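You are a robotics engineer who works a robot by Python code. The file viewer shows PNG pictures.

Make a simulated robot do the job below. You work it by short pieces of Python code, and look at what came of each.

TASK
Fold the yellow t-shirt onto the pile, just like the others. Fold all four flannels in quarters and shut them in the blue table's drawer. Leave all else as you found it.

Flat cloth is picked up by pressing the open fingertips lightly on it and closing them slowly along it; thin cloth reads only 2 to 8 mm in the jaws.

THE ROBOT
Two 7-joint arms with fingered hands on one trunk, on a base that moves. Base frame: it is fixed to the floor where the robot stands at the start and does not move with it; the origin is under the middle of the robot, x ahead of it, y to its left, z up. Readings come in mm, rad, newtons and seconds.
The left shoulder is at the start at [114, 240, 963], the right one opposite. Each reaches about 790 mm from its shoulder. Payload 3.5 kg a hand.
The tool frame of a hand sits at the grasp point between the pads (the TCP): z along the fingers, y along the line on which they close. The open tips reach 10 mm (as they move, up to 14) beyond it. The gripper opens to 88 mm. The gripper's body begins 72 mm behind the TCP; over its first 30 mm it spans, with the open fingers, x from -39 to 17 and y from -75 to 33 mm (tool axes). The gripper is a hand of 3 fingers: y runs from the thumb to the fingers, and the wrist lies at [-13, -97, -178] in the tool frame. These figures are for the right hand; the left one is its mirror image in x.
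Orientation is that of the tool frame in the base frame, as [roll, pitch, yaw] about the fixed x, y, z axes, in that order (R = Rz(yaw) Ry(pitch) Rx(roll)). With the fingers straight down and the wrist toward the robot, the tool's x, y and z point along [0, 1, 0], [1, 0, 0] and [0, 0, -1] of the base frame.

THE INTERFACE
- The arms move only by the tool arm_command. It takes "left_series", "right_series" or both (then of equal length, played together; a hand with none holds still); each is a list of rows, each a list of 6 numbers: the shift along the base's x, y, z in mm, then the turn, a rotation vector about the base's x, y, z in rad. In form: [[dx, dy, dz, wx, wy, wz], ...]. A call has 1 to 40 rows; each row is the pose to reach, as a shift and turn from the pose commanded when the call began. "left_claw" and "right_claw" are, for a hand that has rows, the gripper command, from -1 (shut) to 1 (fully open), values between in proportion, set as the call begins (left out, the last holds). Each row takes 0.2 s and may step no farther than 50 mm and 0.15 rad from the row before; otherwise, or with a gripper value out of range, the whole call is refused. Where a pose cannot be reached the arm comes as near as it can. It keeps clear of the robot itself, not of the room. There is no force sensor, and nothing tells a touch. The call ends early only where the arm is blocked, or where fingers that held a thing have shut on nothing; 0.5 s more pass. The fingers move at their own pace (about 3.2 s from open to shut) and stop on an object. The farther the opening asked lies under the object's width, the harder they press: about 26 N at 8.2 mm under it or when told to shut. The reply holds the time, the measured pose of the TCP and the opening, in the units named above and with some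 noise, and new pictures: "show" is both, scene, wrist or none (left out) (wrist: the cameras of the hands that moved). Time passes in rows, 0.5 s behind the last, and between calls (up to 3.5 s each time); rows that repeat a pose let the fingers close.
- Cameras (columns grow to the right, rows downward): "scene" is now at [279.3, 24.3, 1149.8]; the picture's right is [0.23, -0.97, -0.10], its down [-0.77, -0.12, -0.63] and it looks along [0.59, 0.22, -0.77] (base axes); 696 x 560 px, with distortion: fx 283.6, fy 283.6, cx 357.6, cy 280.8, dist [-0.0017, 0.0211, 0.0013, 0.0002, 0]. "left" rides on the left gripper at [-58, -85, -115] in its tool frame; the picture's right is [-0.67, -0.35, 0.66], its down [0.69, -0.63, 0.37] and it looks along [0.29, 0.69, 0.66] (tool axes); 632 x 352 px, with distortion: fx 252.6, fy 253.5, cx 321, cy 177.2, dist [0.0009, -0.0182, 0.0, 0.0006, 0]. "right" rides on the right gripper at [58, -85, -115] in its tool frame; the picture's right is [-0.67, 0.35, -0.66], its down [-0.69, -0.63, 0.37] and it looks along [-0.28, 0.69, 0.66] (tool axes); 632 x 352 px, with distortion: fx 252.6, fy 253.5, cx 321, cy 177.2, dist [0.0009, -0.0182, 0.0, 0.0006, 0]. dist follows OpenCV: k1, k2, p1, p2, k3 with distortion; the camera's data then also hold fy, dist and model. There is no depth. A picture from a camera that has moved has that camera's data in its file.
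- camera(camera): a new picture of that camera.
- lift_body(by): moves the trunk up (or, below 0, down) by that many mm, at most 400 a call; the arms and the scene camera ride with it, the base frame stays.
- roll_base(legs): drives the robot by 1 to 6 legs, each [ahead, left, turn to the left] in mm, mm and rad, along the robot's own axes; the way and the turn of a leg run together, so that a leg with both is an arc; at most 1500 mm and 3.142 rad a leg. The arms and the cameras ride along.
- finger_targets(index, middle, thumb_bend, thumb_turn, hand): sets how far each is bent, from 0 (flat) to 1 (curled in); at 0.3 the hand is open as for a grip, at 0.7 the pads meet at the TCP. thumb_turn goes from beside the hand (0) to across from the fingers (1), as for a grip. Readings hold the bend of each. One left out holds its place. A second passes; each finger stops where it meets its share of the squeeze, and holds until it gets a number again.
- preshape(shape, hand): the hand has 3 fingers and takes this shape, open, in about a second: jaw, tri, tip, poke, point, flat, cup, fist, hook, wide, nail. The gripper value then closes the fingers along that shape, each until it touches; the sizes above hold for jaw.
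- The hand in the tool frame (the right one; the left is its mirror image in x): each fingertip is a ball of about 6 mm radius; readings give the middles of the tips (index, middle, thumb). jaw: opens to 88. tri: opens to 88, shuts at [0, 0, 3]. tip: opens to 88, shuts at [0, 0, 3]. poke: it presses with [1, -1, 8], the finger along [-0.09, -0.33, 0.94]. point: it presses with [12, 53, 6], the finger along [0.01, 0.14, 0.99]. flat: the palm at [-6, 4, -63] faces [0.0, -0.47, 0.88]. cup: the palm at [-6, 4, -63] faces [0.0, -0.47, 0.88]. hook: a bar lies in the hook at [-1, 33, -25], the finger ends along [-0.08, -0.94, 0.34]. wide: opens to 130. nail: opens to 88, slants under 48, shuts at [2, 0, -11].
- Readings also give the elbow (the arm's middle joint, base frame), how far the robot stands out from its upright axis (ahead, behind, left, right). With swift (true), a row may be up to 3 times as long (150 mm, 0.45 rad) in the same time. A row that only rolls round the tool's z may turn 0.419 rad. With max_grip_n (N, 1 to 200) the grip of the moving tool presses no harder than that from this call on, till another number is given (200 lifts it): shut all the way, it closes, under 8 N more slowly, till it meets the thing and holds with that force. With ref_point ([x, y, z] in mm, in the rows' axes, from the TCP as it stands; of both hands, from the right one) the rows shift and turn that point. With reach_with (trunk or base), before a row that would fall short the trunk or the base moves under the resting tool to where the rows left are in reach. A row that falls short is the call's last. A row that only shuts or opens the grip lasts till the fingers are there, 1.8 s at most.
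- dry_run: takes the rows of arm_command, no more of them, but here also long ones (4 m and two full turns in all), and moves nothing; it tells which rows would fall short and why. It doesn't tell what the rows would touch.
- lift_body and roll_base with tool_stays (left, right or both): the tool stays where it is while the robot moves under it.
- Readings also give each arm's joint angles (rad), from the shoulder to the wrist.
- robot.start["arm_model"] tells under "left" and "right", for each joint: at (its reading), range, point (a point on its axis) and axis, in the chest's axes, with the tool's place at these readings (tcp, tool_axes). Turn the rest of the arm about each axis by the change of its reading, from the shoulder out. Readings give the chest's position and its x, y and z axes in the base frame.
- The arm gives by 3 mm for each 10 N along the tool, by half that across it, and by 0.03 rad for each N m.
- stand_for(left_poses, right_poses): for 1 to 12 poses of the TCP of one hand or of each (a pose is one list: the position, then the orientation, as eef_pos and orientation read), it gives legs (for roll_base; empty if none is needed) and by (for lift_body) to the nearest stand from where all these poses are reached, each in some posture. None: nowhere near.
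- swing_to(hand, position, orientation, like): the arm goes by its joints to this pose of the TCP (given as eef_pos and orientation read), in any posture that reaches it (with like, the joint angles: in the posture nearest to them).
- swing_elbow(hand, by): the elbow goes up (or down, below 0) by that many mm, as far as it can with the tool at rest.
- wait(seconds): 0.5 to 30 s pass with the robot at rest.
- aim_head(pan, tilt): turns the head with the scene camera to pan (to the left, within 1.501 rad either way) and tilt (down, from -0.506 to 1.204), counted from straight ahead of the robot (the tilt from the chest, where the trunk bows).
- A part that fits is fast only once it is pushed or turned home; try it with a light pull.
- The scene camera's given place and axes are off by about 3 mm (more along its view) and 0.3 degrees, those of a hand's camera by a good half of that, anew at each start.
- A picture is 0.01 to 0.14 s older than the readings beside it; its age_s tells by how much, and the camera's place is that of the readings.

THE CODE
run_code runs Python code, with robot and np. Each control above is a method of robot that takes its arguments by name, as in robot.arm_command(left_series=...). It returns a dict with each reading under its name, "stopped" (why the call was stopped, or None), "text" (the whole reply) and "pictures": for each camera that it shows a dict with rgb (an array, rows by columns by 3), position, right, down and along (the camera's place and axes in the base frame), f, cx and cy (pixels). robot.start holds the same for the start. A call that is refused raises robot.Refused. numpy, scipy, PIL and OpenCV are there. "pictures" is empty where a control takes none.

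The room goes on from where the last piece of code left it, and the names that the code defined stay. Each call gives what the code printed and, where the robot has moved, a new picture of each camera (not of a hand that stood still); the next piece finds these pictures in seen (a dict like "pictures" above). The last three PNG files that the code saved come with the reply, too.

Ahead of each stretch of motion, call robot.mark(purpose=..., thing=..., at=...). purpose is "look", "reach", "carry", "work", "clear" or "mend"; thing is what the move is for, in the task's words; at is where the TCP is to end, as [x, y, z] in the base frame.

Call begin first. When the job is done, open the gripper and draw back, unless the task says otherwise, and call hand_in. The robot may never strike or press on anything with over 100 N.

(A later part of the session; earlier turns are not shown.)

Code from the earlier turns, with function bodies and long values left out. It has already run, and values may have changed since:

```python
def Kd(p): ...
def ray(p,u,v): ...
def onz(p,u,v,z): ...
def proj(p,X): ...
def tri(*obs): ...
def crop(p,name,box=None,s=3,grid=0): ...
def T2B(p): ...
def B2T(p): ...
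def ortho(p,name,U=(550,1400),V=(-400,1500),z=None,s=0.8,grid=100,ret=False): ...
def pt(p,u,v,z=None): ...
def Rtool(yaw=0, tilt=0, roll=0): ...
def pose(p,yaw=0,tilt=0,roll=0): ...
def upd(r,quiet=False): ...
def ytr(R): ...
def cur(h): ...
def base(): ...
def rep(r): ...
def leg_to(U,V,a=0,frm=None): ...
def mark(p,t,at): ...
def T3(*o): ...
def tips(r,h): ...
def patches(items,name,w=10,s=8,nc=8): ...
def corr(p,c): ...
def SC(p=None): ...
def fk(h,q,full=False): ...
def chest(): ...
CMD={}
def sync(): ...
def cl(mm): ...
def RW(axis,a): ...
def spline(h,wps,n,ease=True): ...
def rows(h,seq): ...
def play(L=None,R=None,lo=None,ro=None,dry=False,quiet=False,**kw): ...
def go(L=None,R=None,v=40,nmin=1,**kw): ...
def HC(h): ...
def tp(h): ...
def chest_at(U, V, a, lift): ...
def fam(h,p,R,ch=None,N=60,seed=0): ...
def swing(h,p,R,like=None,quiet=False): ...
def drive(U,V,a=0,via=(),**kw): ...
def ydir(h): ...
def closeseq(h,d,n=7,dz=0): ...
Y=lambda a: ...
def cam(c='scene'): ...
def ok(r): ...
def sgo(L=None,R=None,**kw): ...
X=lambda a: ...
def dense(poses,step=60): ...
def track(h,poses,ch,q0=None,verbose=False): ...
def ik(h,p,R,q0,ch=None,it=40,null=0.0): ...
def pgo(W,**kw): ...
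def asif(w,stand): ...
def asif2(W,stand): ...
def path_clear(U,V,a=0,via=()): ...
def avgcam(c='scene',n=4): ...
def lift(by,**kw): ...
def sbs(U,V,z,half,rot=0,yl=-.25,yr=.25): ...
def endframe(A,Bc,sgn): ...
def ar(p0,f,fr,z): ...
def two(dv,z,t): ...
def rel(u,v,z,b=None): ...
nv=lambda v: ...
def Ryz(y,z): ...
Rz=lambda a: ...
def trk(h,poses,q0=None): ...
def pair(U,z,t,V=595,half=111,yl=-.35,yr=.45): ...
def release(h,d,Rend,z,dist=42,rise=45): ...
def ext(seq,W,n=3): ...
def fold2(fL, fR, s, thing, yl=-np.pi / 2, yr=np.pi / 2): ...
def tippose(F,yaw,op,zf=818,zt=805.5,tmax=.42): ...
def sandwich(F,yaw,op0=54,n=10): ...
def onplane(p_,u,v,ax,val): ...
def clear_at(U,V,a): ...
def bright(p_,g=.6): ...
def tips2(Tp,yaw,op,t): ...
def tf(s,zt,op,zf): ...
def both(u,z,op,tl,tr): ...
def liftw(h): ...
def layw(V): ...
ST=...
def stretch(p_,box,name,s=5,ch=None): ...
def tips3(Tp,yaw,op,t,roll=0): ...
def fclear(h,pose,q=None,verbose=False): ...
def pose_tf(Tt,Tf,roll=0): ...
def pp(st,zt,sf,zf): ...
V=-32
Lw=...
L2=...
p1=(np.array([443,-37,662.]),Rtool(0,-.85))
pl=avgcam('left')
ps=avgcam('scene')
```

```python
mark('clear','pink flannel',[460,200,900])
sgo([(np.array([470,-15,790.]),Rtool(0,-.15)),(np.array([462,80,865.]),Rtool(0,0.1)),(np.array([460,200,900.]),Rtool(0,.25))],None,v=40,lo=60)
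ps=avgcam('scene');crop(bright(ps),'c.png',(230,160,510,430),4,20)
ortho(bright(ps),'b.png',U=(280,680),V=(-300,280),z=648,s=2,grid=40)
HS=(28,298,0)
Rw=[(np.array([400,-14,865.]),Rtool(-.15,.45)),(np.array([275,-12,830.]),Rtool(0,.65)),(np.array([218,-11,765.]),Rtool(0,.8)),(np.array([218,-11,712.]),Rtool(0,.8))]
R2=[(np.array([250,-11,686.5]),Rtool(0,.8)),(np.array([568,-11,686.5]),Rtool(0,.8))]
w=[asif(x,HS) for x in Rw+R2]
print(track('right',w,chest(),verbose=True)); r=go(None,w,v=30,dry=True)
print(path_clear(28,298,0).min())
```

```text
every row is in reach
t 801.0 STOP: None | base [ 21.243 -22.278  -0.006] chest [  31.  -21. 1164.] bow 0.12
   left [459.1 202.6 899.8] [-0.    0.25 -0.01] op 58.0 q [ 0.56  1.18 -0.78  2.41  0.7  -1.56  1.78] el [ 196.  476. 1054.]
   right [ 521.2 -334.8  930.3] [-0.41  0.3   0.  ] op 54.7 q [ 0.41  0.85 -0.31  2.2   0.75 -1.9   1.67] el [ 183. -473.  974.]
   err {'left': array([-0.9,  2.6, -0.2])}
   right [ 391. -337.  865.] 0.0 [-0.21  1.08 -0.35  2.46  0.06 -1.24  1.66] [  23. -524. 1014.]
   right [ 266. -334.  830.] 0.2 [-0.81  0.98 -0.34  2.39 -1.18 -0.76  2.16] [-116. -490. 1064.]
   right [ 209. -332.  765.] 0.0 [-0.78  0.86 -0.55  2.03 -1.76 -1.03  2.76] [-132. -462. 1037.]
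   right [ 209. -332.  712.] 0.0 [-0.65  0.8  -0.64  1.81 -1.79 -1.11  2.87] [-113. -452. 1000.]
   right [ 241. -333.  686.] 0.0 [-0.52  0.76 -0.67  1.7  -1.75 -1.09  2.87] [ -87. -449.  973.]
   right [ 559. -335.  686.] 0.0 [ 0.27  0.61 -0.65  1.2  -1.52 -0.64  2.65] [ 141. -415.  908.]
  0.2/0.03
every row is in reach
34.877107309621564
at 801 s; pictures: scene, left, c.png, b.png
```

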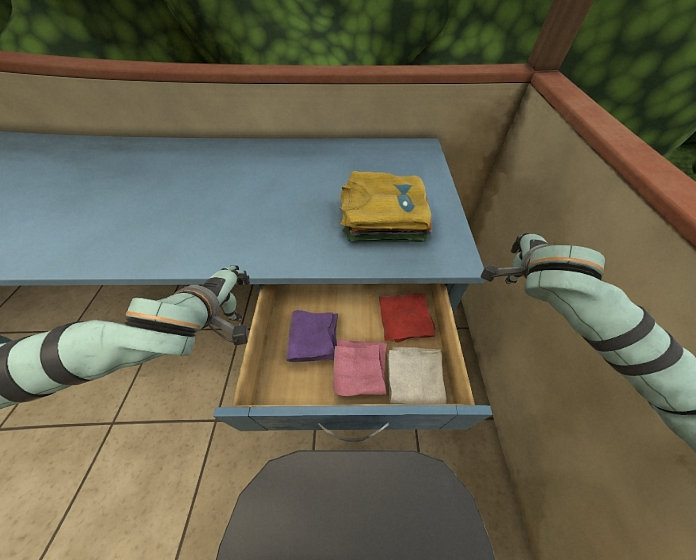

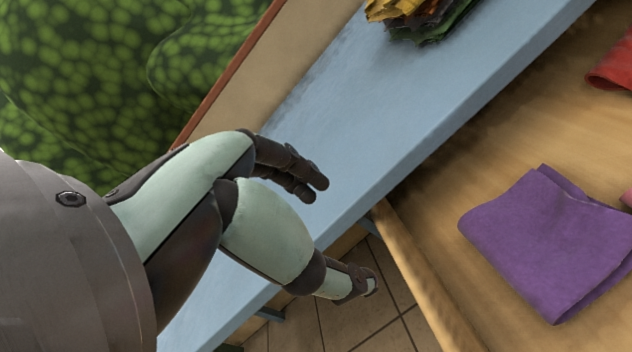

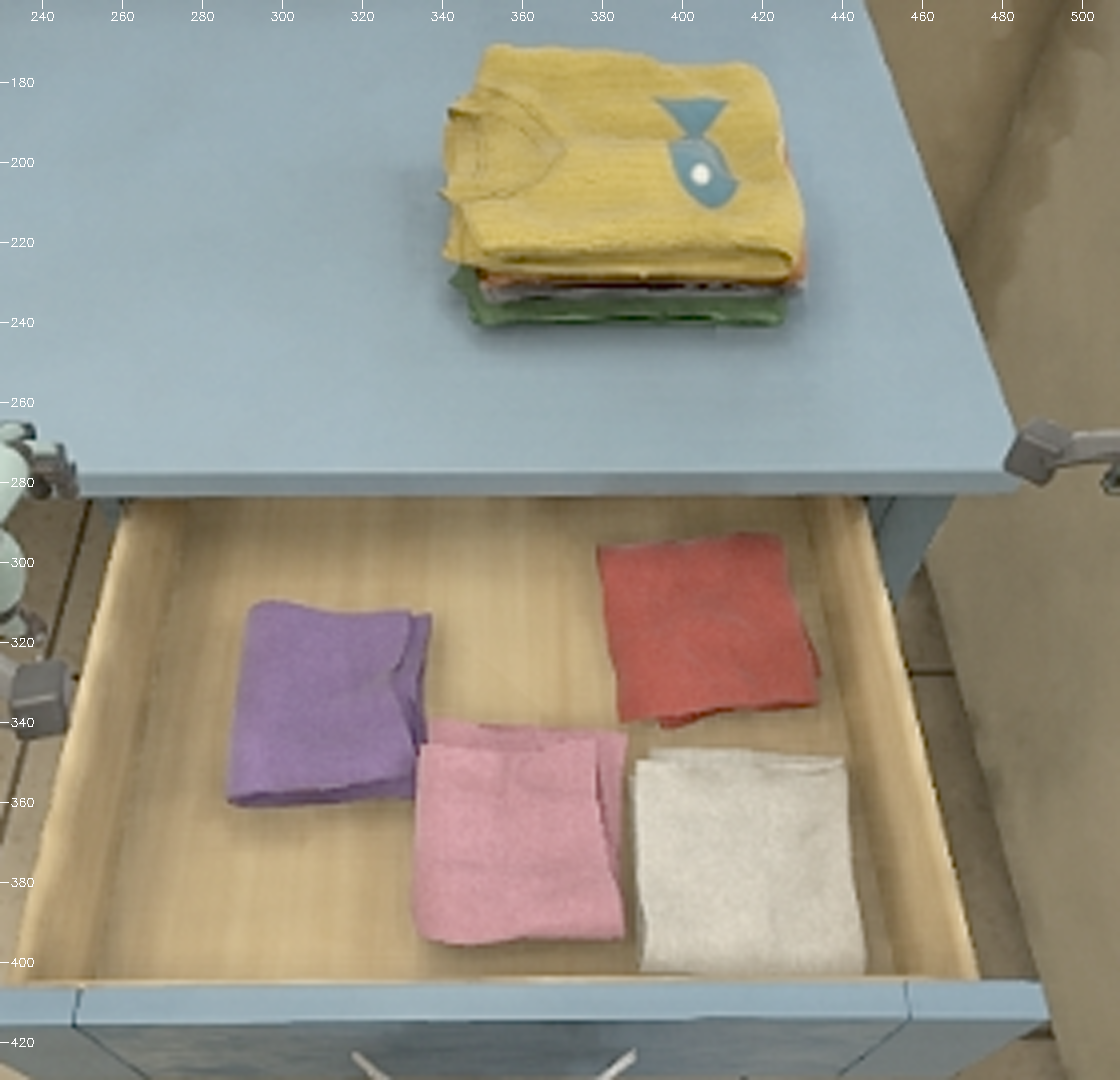

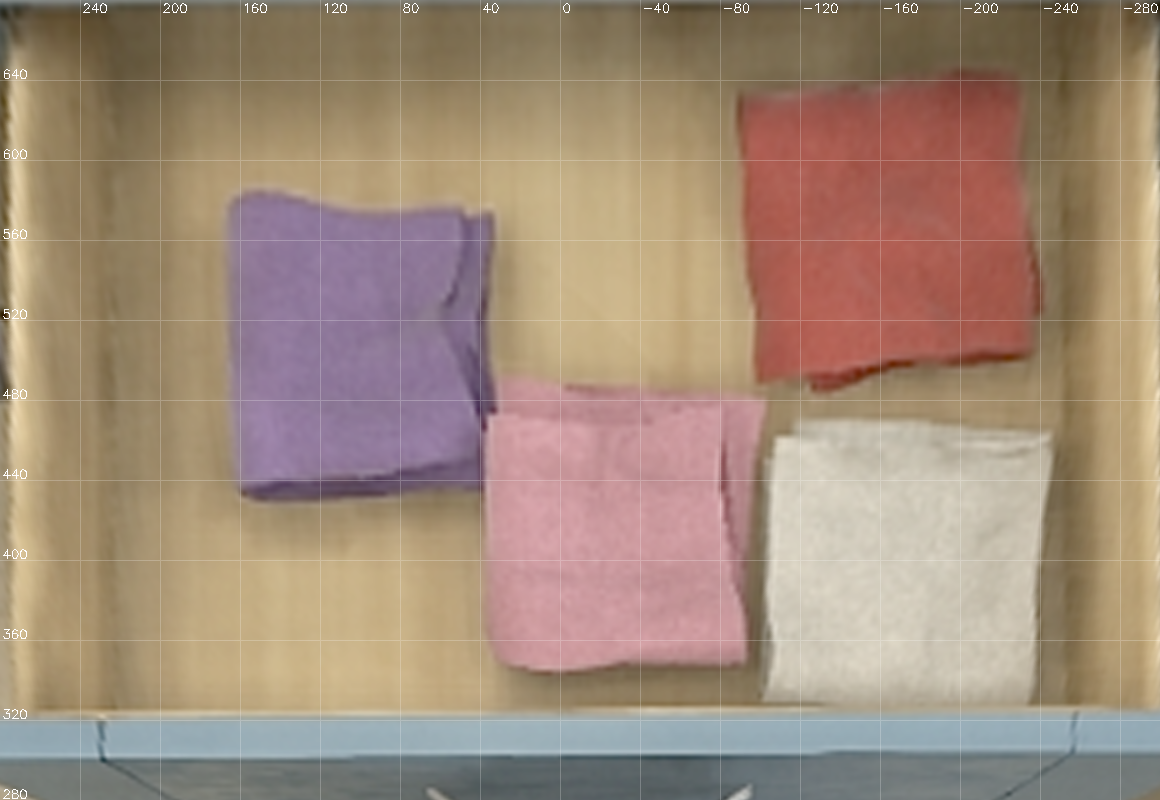

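```python
mark('reach','drawer handle',[250,-11,687])
r=drive(24,298,0)
ps=avgcam('scene');crop(bright(ps),'c.png',(380,260,696,470),4,20)
Rw=[(np.array([400,-14,868.]),Rtool(-.15,.45)),(np.array([275,-12,835.]),Rtool(0,.65)),(np.array([216,-11,770.]),Rtool(0,.8)),(np.array([214,-11,716.]),Rtool(0,.8))]
sq=spline('right',Rw,40); print(min(np.hypot(max(277-p[0],p[0]-297,0),p[2]-767) for p,_ in sq))
sgo(None,Rw,v=36,ro=26)
pr=avgcam('right');ps=avgcam('scene')
crop(bright(pr),'a.png',None,2,50);crop(bright(ps),'b.png',(380,260,696,520),4,20); print(tp('right'))
```

```text
t 803.6 STOP: None | base [ 26.278 295.288   0.002] chest [  33.  299. 1164.] bow 0.12
   left [459.7 525.5 899.5] [ 0.    0.25 -0.  ] op 58.0 q [ 0.56  1.18 -0.78  2.41  0.7  -1.57  1.78] el [ 194.  796. 1053.]
   right [525.5 -11.3 930.7] [-0.4  0.3  0. ] op 54.7 q [ 0.41  0.85 -0.31  2.2   0.75 -1.9   1.67] el [ 189. -153.  974.]
56.586035746061924
every row is in reach
t 807.2 STOP: None | base [ 26.247 295.193   0.002] chest [  32.  298. 1164.] bow 0.12
   left [459.4 524.5 899.8] [ 0.    0.25 -0.  ] op 58.0 q [ 0.56  1.18 -0.78  2.4   0.7  -1.56  1.78] el [ 195.  796. 1053.]
   right [214.1 -12.9 715.5] [ 0.   0.8 -0. ] op 25.9 q [-0.66  0.8  -0.62  1.82 -1.79 -1.1   2.87] el [-110. -134. 1005.]
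   err {'right': array([ 0.1, -1.9, -0.5])}
[[229.9  -8.2 727. ]
 [229.5 -22.9 726.8]
 [201.9 -12.9 699.8]]
at 807 s; pictures: scene, right, left, c.png, a.png, b.png
```

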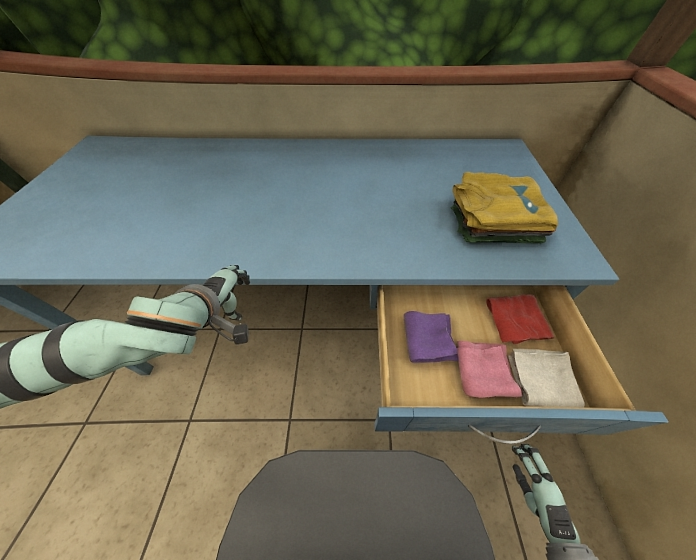

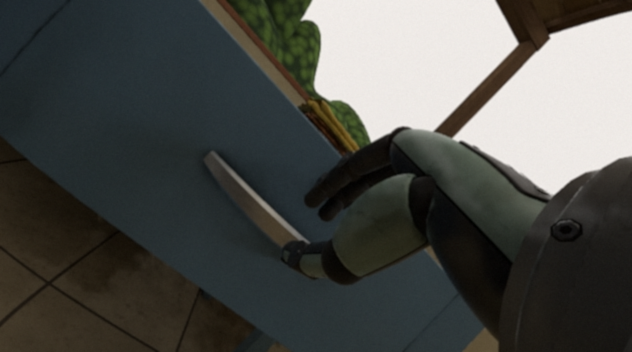

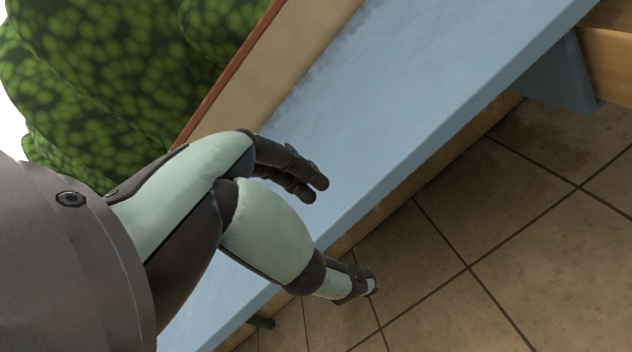

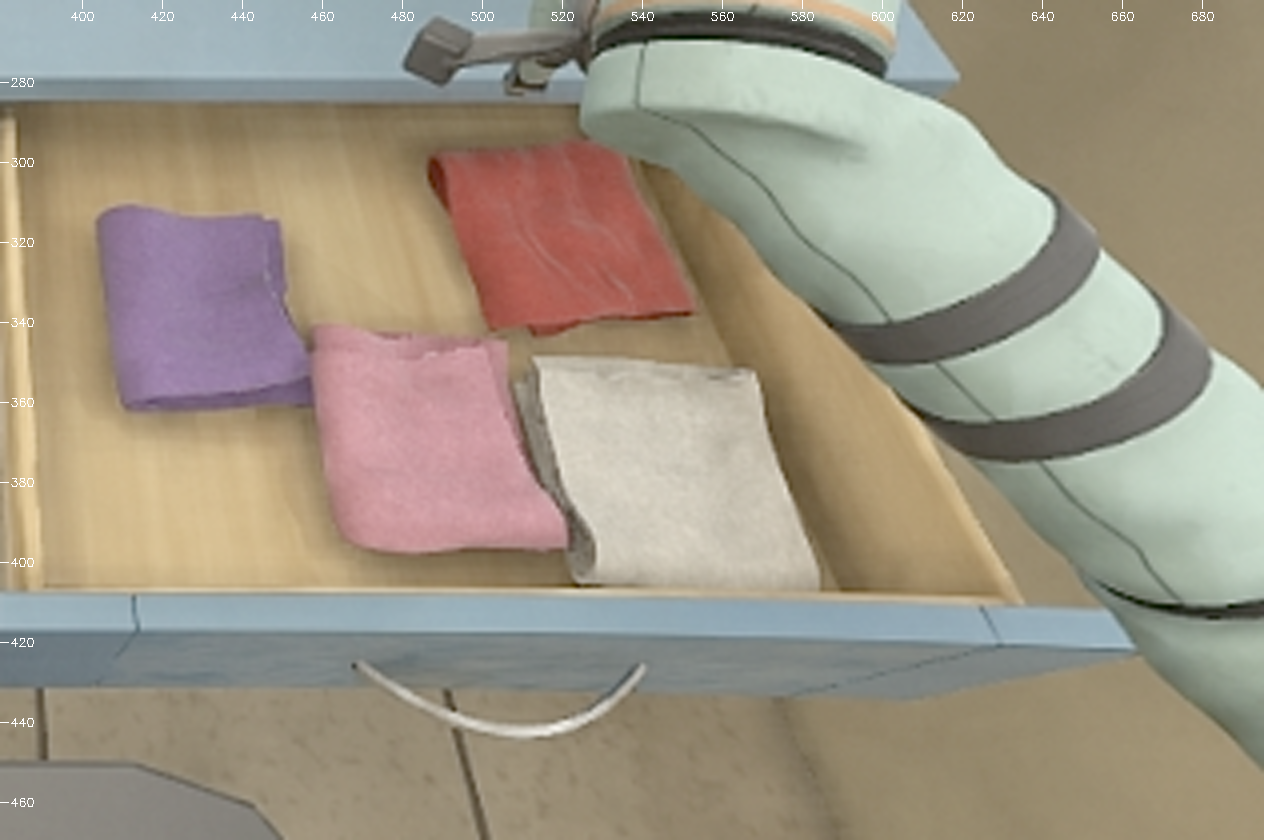

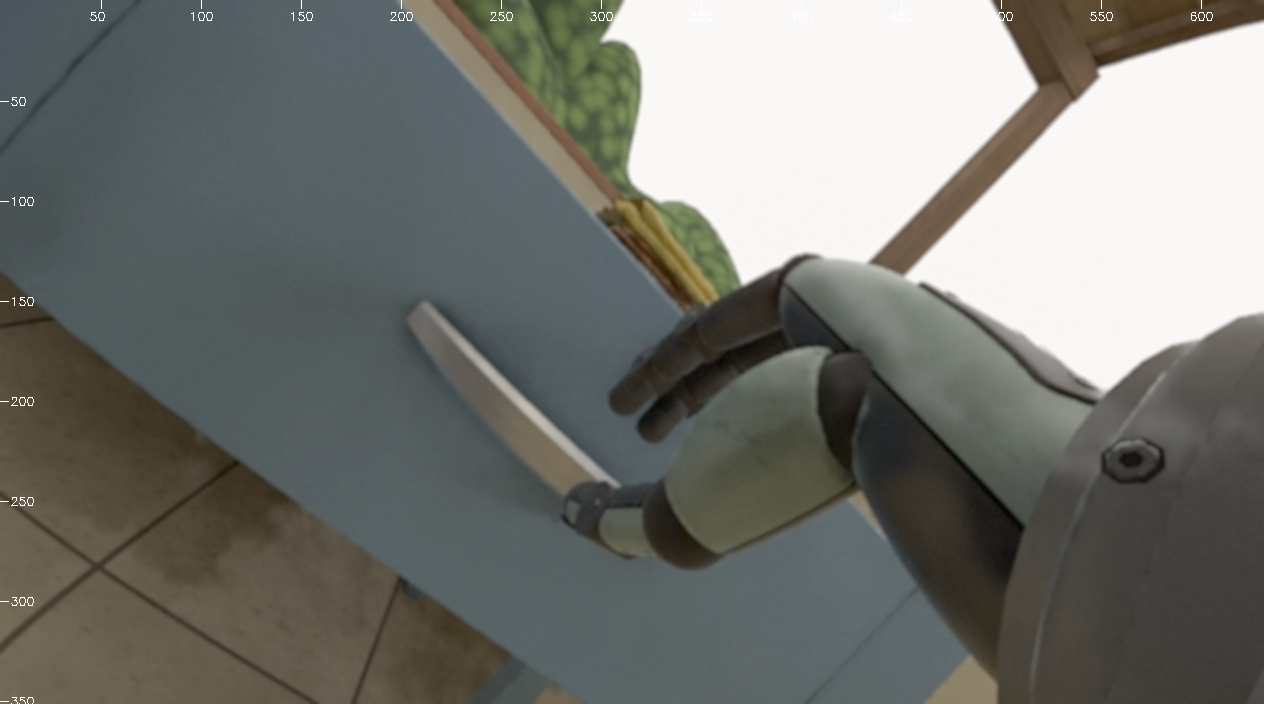

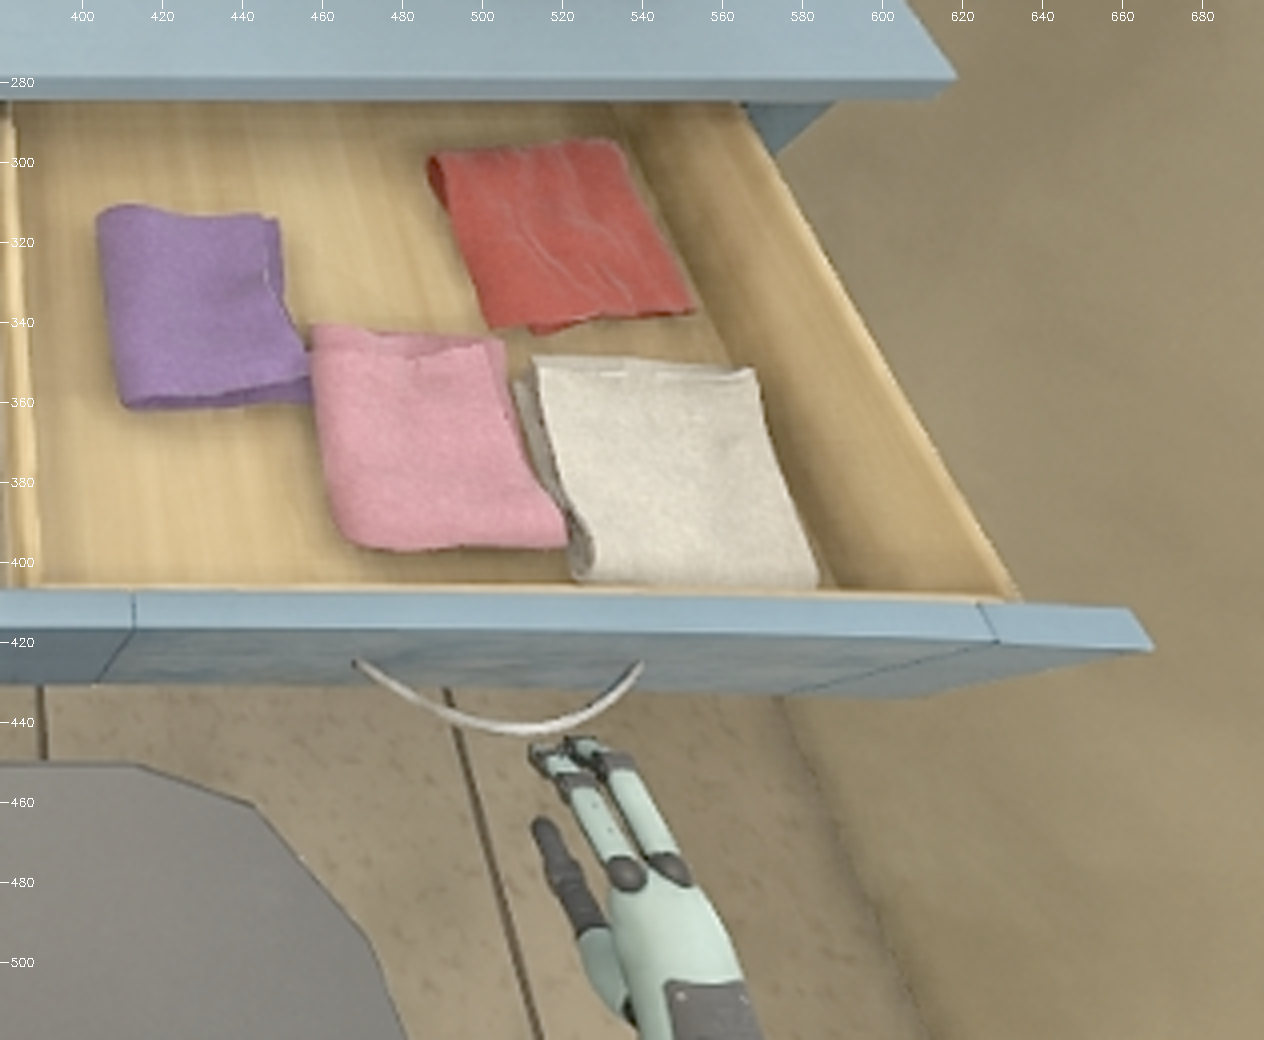

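```python
print(cur('right'), CMD['right'], base())
```

```text
(array([214.146, -12.88 , 715.5  ]), array([[-0.313,  0.662,  0.681],
       [ 0.95 ,  0.219,  0.224],
       [-0.001,  0.717, -0.697]])) (array([214., -11., 716.]), array([[-0.31 ,  0.662,  0.682],
       [ 0.951,  0.216,  0.222],
       [-0.   ,  0.717, -0.697]])) [ 26.247 295.193   0.002]
at 807 s; pictures: none, as the robot has not moved
```

```python
from PIL import Image
ps=avgcam('scene'); pr=avgcam('right')
Image.fromarray(np.uint8(np.clip(ps['rgb'],0,255))).resize((1392,1120),Image.LANCZOS).save('s.png')
Image.fromarray(np.uint8(np.clip(pr['rgb'],0,255))).resize((1264,704),Image.LANCZOS).save('r.png')
```

```text
at 807 s; pictures: s.png, r.png
```

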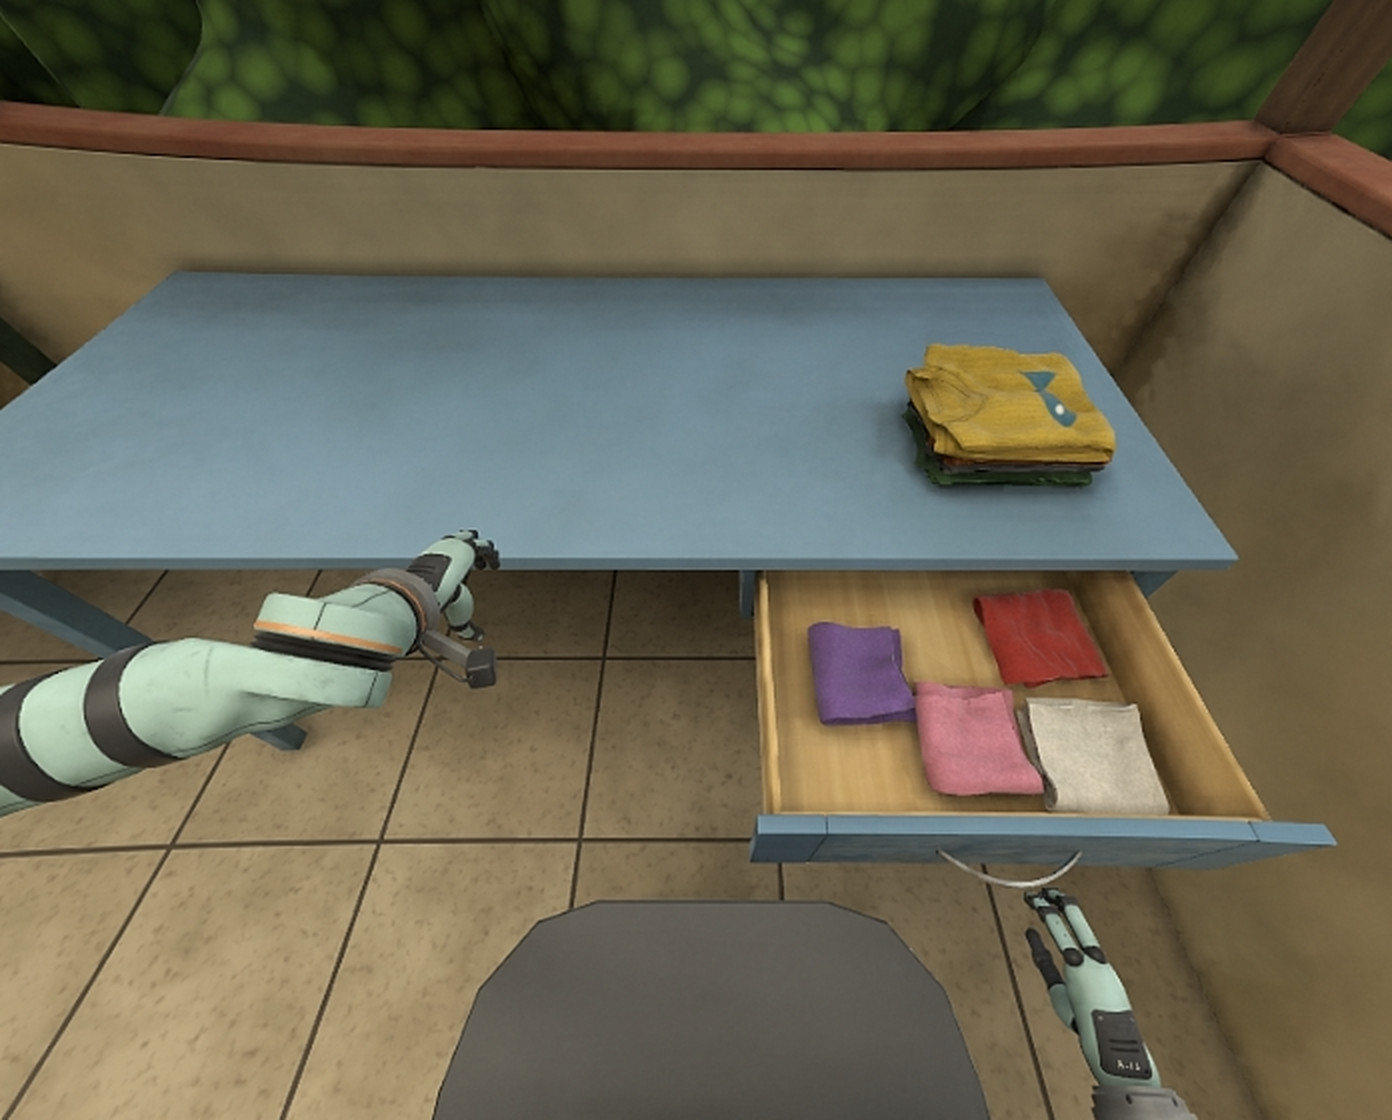

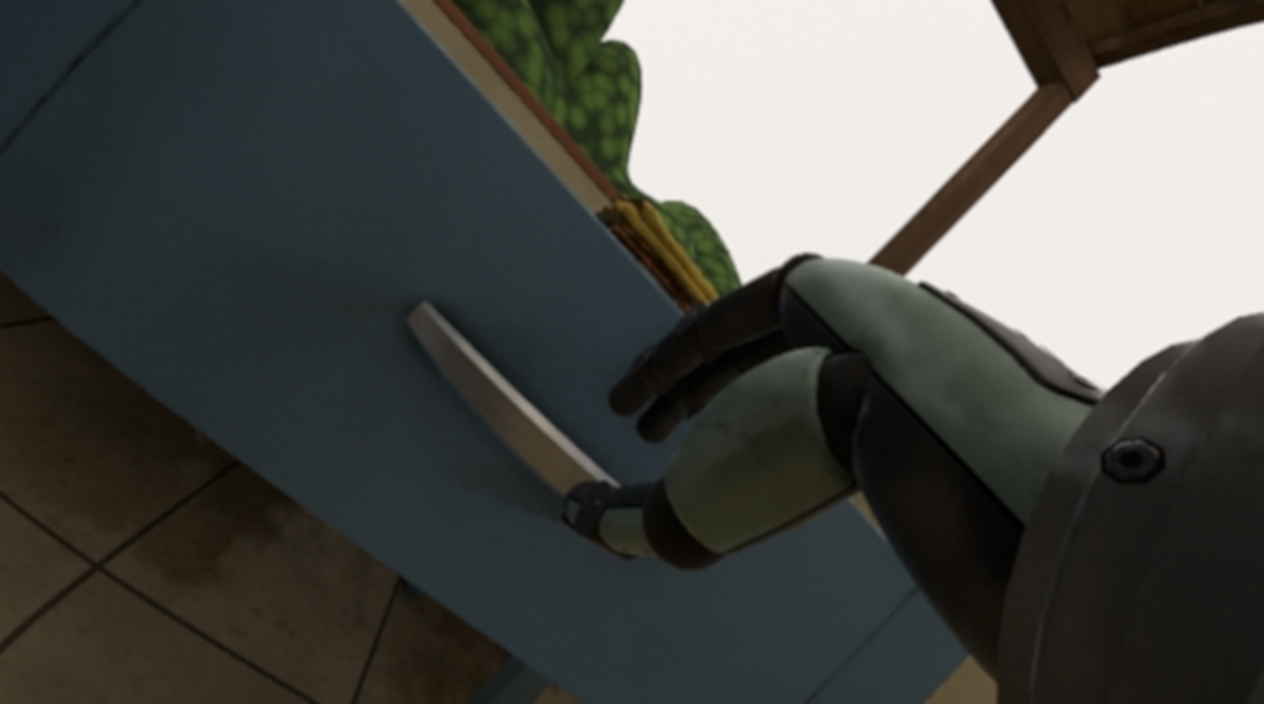

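```python
RH=Rtool(0,.8)
Hp=np.array([250,-11,686.5])
mark('reach','drawer handle',Hp)
sgo(None,[(Hp,RH)],v=16)
r=play(None,[(Hp,RH)],ro=0,max_grip_n=20)
print(tp('right'))
```

```text
every row is in reach
t 808.2 STOP: None | base [ 26.247 295.193   0.002] chest [  32.  298. 1164.] bow 0.12
   left [459.8 524.4 899.6] [ 0.    0.25 -0.  ] op 58.0 q [ 0.56  1.18 -0.78  2.4   0.7  -1.56  1.78] el [ 195.  796. 1053.]
   right [250.4 -13.  685.6] [ 0.   0.8 -0. ] op 25.9 q [-0.53  0.74 -0.64  1.7  -1.79 -1.06  2.88] el [ -83. -125.  973.]
   err {'right': array([ 0.4, -2. , -0.9])}
t 809.9 STOP: None | base [ 26.247 295.193   0.002] chest [  32.  298. 1164.] bow 0.12
   left [459.9 524.4 899.6] [ 0.    0.25 -0.  ] op 58.0 q [ 0.56  1.18 -0.78  2.4   0.7  -1.56  1.78] el [ 195.  796. 1053.]
   right [250.8 -13.1 685.4] [ 0.   0.8 -0. ] op 2.5 q [-0.53  0.74 -0.64  1.7  -1.78 -1.06  2.88] el [ -83. -125.  973.]
   err {'right': array([ 0.8, -2.1, -1.1])}
[[258.6  -8.1 688.5]
 [256.4 -21.8 687.9]
 [248.8 -13.4 682.8]]
at 810 s; pictures: scene, right
```

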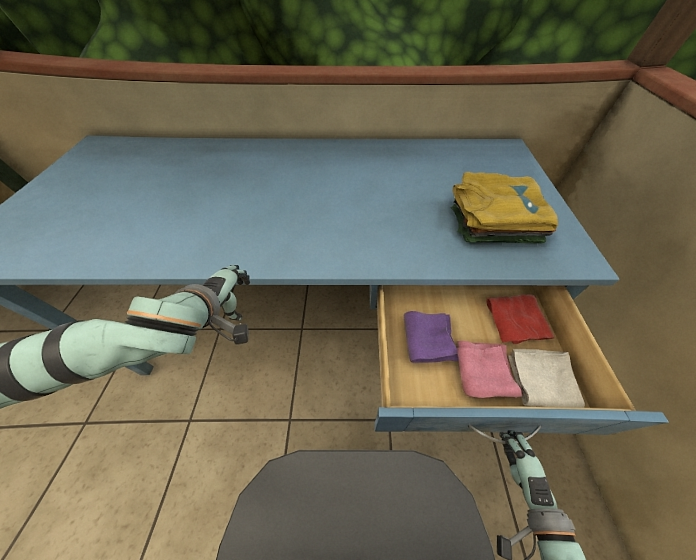

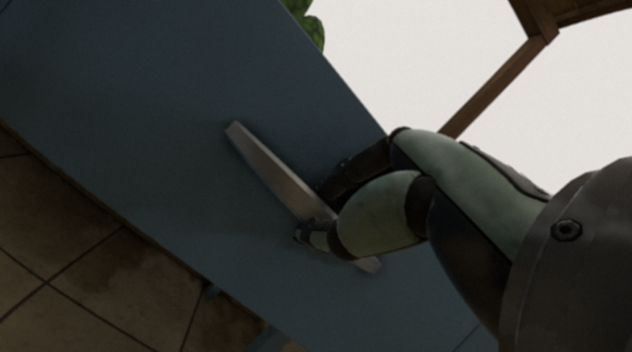

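```python
He=np.array([569,-11,686.5])
n=22
s=np.linspace(0,1,n+1)[1:]
s=s*s*(3-2*s)
seq=[(Hp+(He-Hp)*k,RH) for k in s]
if ok(play(None,seq,dry=True)):
    mark('work',"blue table's drawer",He)
    r=play(None,seq)
    print(tp('right'))
```

```text
every row is in reach
t 814.8 STOP: None | base [ 26.247 295.193   0.002] chest [  32.  297. 1164.] bow 0.12
   left [459.5 524.4 899.9] [ 0.    0.25 -0.  ] op 58.0 q [ 0.56  1.18 -0.78  2.41  0.7  -1.57  1.78] el [ 195.  796. 1053.]
   right [564.3 -12.8 682.7] [ 0.   0.8 -0. ] op 1.4 q [ 0.25  0.58 -0.6   1.18 -1.61 -0.61  2.67] el [142. -89. 904.]
   err {'right': array([-4.7, -1.8, -3.8])}
[[564.6 -11.2 682.4]
 [562.  -21.  680.9]
 [560.6 -13.9 676.3]]
at 815 s; pictures: scene, right
```

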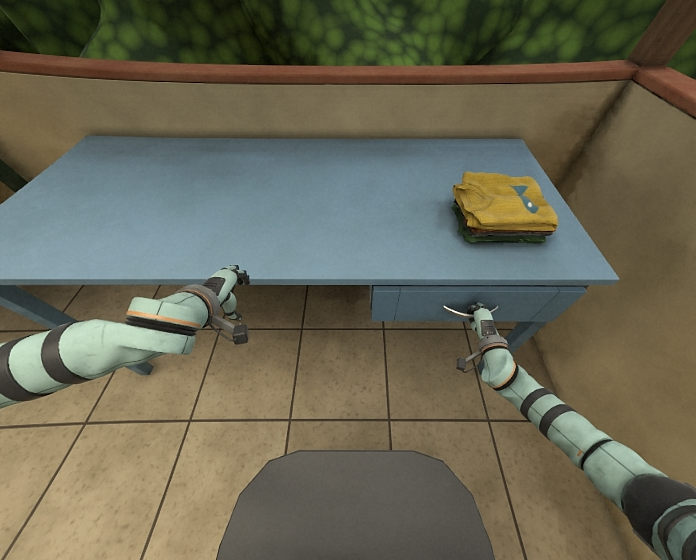

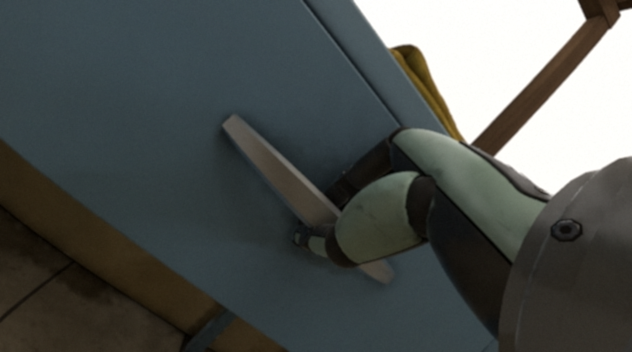

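```python
ps2=avgcam('scene'); pr2=avgcam('right'); pl2=avgcam('left')
crop(ps2,'s.png',(350,260,630,350),5,10)
Image.fromarray(np.uint8(np.clip(bright(pr2)['rgb'],0,255))).resize((1264,704),Image.LANCZOS).save('r.png')
Image.fromarray(np.uint8(np.clip(bright(pl2)['rgb'],0,255))).resize((1264,704),Image.LANCZOS).save('l.png')
```

```text
at 815 s; pictures: s.png, r.png, l.png
```

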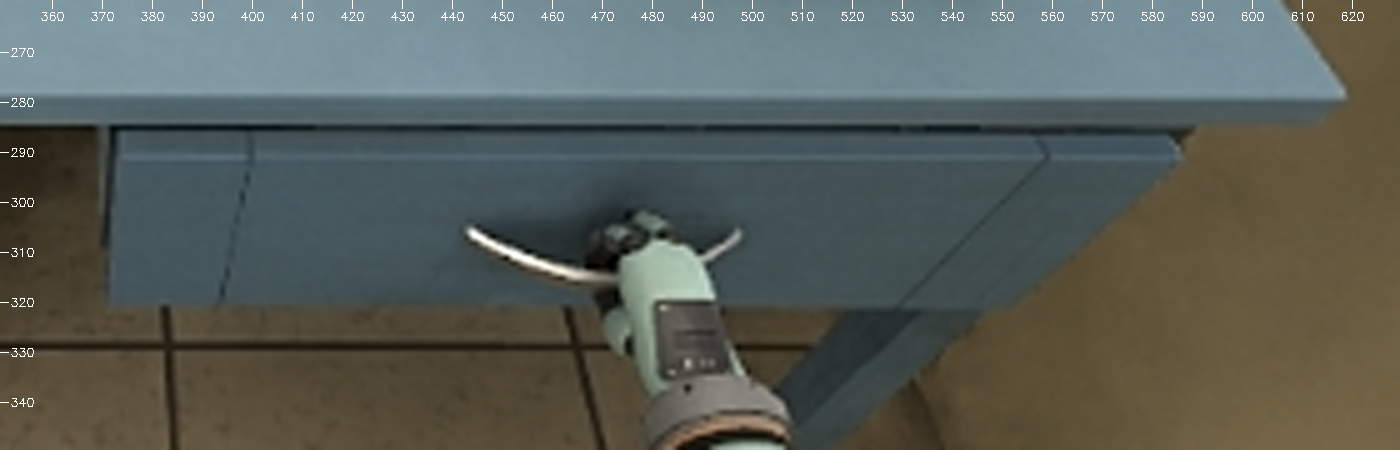

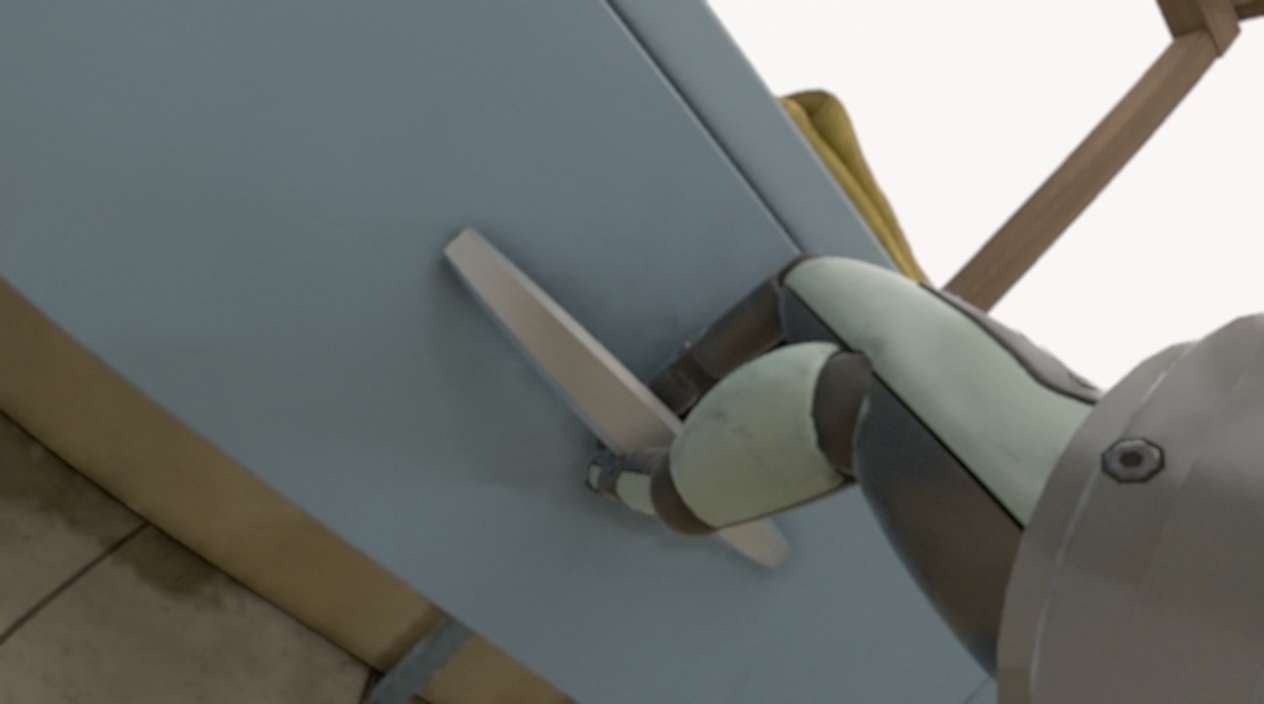

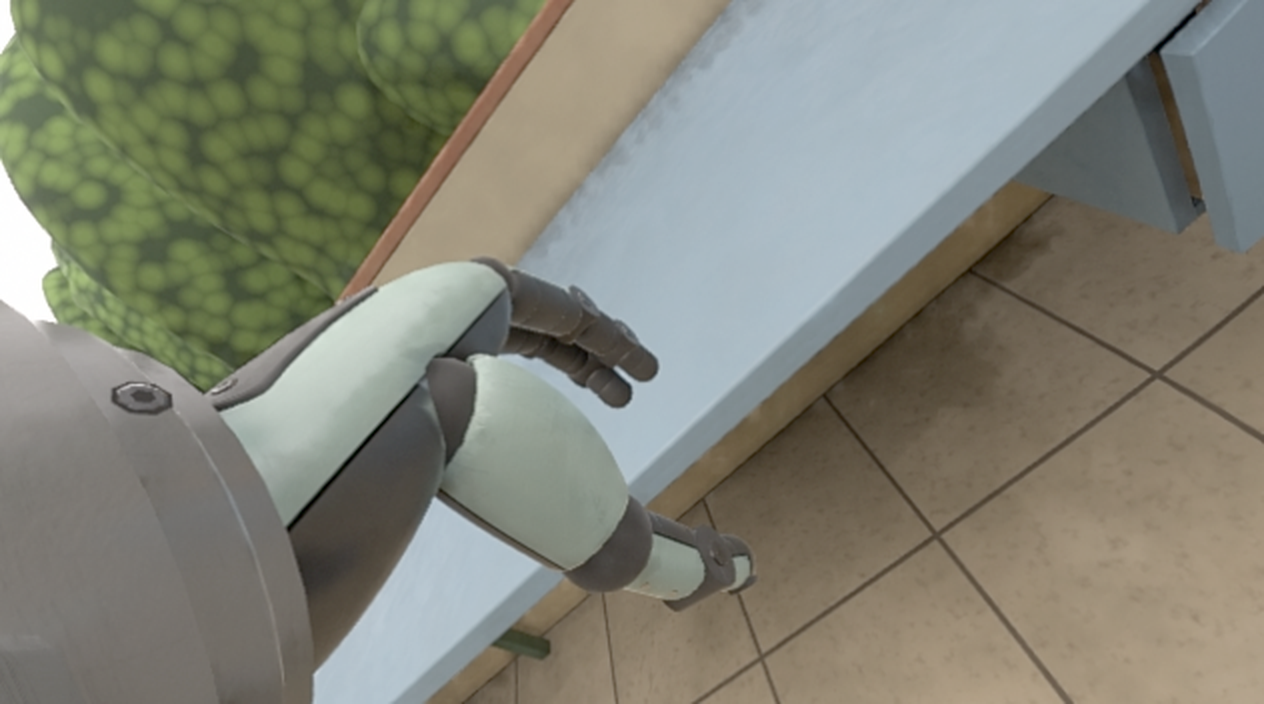

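```python
print('table top edge',pt(ps2,420,279,801),'lower edge',pt(ps2,420,284.5,770))
print('panel top front',pt(ps2,420,291.2,767),'back',pt(ps2,420,285.7,767))
print('before push: panel top front',pt(ps,430,417.5,767),'back',pt(ps,430,408,767))
print('handle root now',pt(ps2,443.5,306,692),' before',pt(ps,469.5,425.5,692))
print('bottom left corner',T3((ps2,371.5,320.5),(pl2,620,126)))
print('top left corner',T3((ps2,373.3,291.2),(pl2,597,27.5)))
crop(bright(pl2),'l.png',(500,0,632,140),7,10)
crop(robot.start['pictures']['scene'],'s0.png',None,2,50)
c=[(k,v) for k,v in globals().items() if isinstance(v,dict) and 'rgb' in v and 'position' in v]
for k,v in c: print(k,v['rgb'].shape[:2],B2T(np.array(v['position'])).round(0),B2T(np.array(v['along'])).round(2))
```

```text
table top edge [584.463 142.921 801.   ] lower edge [590.105 136.701 770.   ]
panel top front [571.148 138.543 767.   ] back [588.446 136.375 767.   ]
before push: panel top front [275.449 156.515 767.   ] back [292.478 153.976 767.   ]
handle root now [573.793  59.872 692.   ]  before [275.637  57.054 692.   ]
bottom left corner (array([572.2, 255.7, 608.2]), [0.5, 0.5])
top left corner (array([569.2, 257.5, 766.8]), [0.9, 0.9])
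S1 (560, 696) [ 265.   -5. 1176.] [ 0.59  0.61 -0.53]
S0 (560, 696) [ 273.  -63. 1150.] [ 0.63  0.03 -0.77]
L0 (352, 632) [418. 186. 934.] [ 0.75  0.06 -0.66]
p (560, 696) [ 303.  477. 1363.] [ 0.6 -0.  -0.8]
S2c (560, 696) [ 414.  474. 1361.] [ 0.6 -0.  -0.8]
S0c (560, 696) [ 273.  -65. 1150.] [ 0.63  0.03 -0.78]
S (560, 696) [ 476.  328. 1361.] [ 0.59  0.   -0.8 ]
Rc (352, 632) [ 879.  258. 1221.] [ 0.74 -0.1  -0.66]
Lc (352, 632) [ 878.  405. 1224.] [ 0.74  0.11 -0.66]
pr (352, 632) [ 73.  44. 734.] [ 0.96 -0.28  0.04]
pl (352, 632) [451. -92. 850.] [ 0.42  0.28 -0.86]
pl2 (352, 632) [348. 466. 991.] [ 0.83  0.29 -0.47]
ps (560, 696) [ 158.  296. 1363.] [ 0.6  0.  -0.8]
p00 (560, 696) [ 273.  -65. 1150.] [ 0.63  0.03 -0.78]
pr0 (352, 632) [ 452. -142.  777.] [ 0.67 -0.28 -0.68]
ps2 (560, 696) [ 159.  296. 1363.] [ 0.6  0.  -0.8]
pr2 (352, 632) [423.  44. 701.] [ 0.96 -0.28  0.04]
at 815 s; pictures: l.png, s0.png
```

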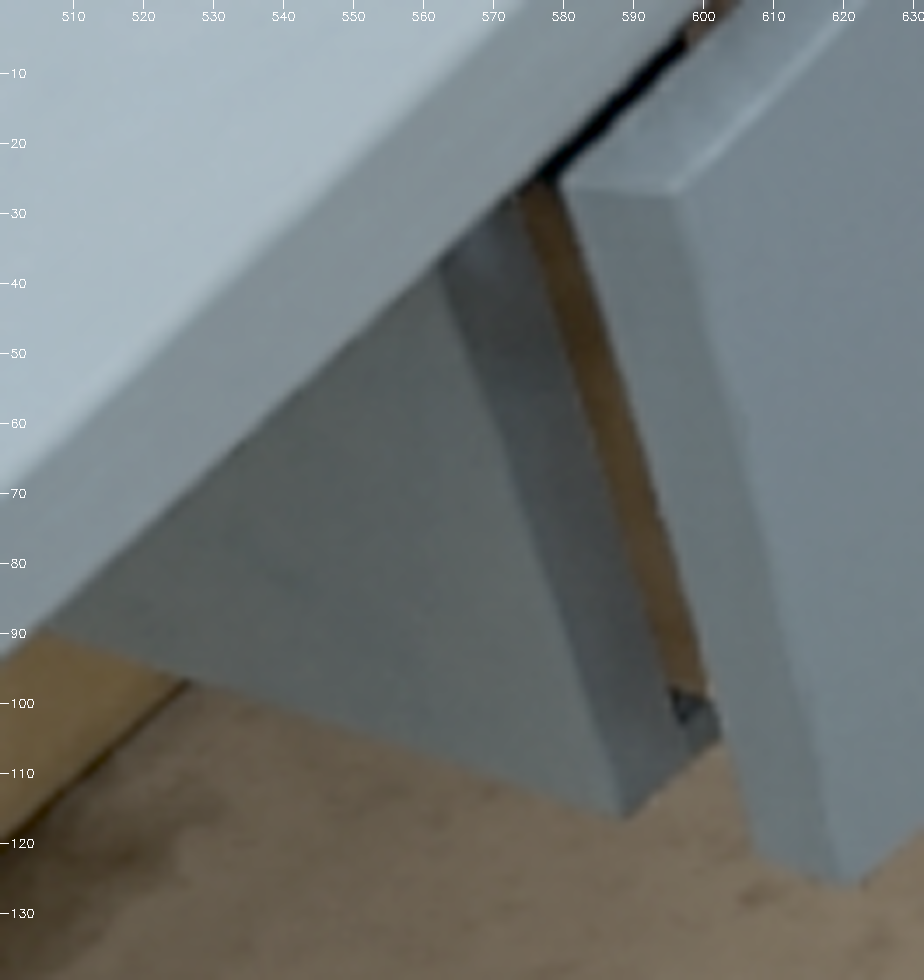

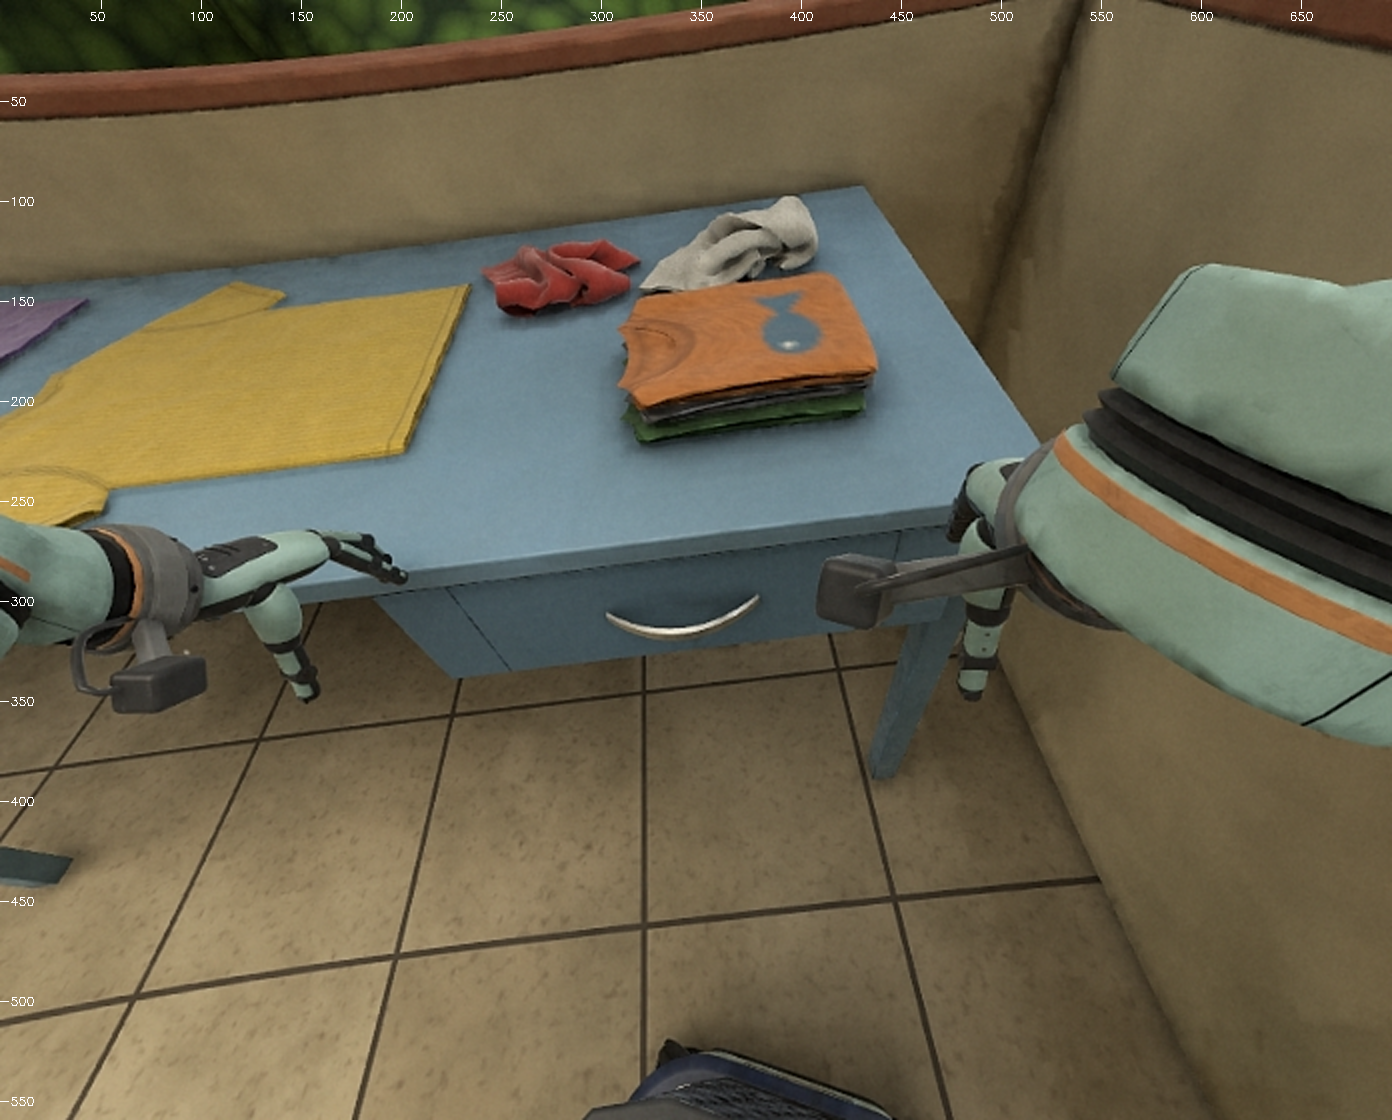

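```python
print('casing bottom corner',T3((ps2,369.7,309),(pl2,589,116.5)))
print('panel back bottom',onplane(pl2,608,122,1,256),'panel front bottom',onplane(pl2,620,126,1,256),'casing',onplane(pl2,589,116.5,1,258))
print('panel back top',onplane(pl2,579.5,25.5,1,257.5),'casing top',onplane(pl2,562,38,1,258))
print(ST['r']['text'])
```

```text
casing bottom corner (array([609. , 260.5, 612.7]), [1.0, 1.0])
panel back bottom [587.028 256.    607.358] panel front bottom [571.449 256.    608.465] casing [611.06 258.   607.88]
panel back top [586.456 257.5   766.901] casing top [611.79  258.    747.388]
t: 814.8
left_eef_pos: [274.4, 640.9, 899.9]
left_orientation: [2.892, 0.003, 1.889]
left_opening: 58.0
left_shape: jaw
left_bend: [0.43, 0.43, 0.44, 0.99]
left_fingertips: [[-5.5, 36.0, 3.8], [9.0, 35.7, 2.9], [0.1, -35.7, 2.5]]
left_joint angles: [0.559, 1.176, -0.778, 2.409, 0.702, -1.566, 1.777]
left_elbow: [-61.0, 817.0, 1053.0]
right_eef_pos: [540.5, 162.7, 682.7]
right_orientation: [2.341, 0.001, 1.887]
right_opening: 1.4
right_shape: jaw
right_bend: [0.73, 0.74, 0.69, 1.0]
right_fingertips: [[1.6, 0.0, 0.4], [-8.2, -2.9, -0.4], [-1.1, -7.2, 1.8]]
right_joint angles: [0.25, 0.579, -0.599, 1.183, -1.606, -0.609, 2.674]
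right_elbow: [163.0, -41.0, 904.0]
right joints allow a turn about the tool's z of: [1.745, -2.618]
trunk travel left (down, up): [-241.0, 214.0]
robot x, y, heading: [-66.5, 288.8, 0.317]
stands out: [550.0, 260.0, 560.0, 460.0]
chest position: [-61.3, 292.9, 1164.0]
chest axes: [[0.9422, 0.3115, -0.1232], [-0.3139, 0.9495, 0.0002], [0.117, 0.0385, 0.9924]]
head pan, tilt: [0.0, 0.801]
at 815 s; pictures: none, as the robot has not moved
```

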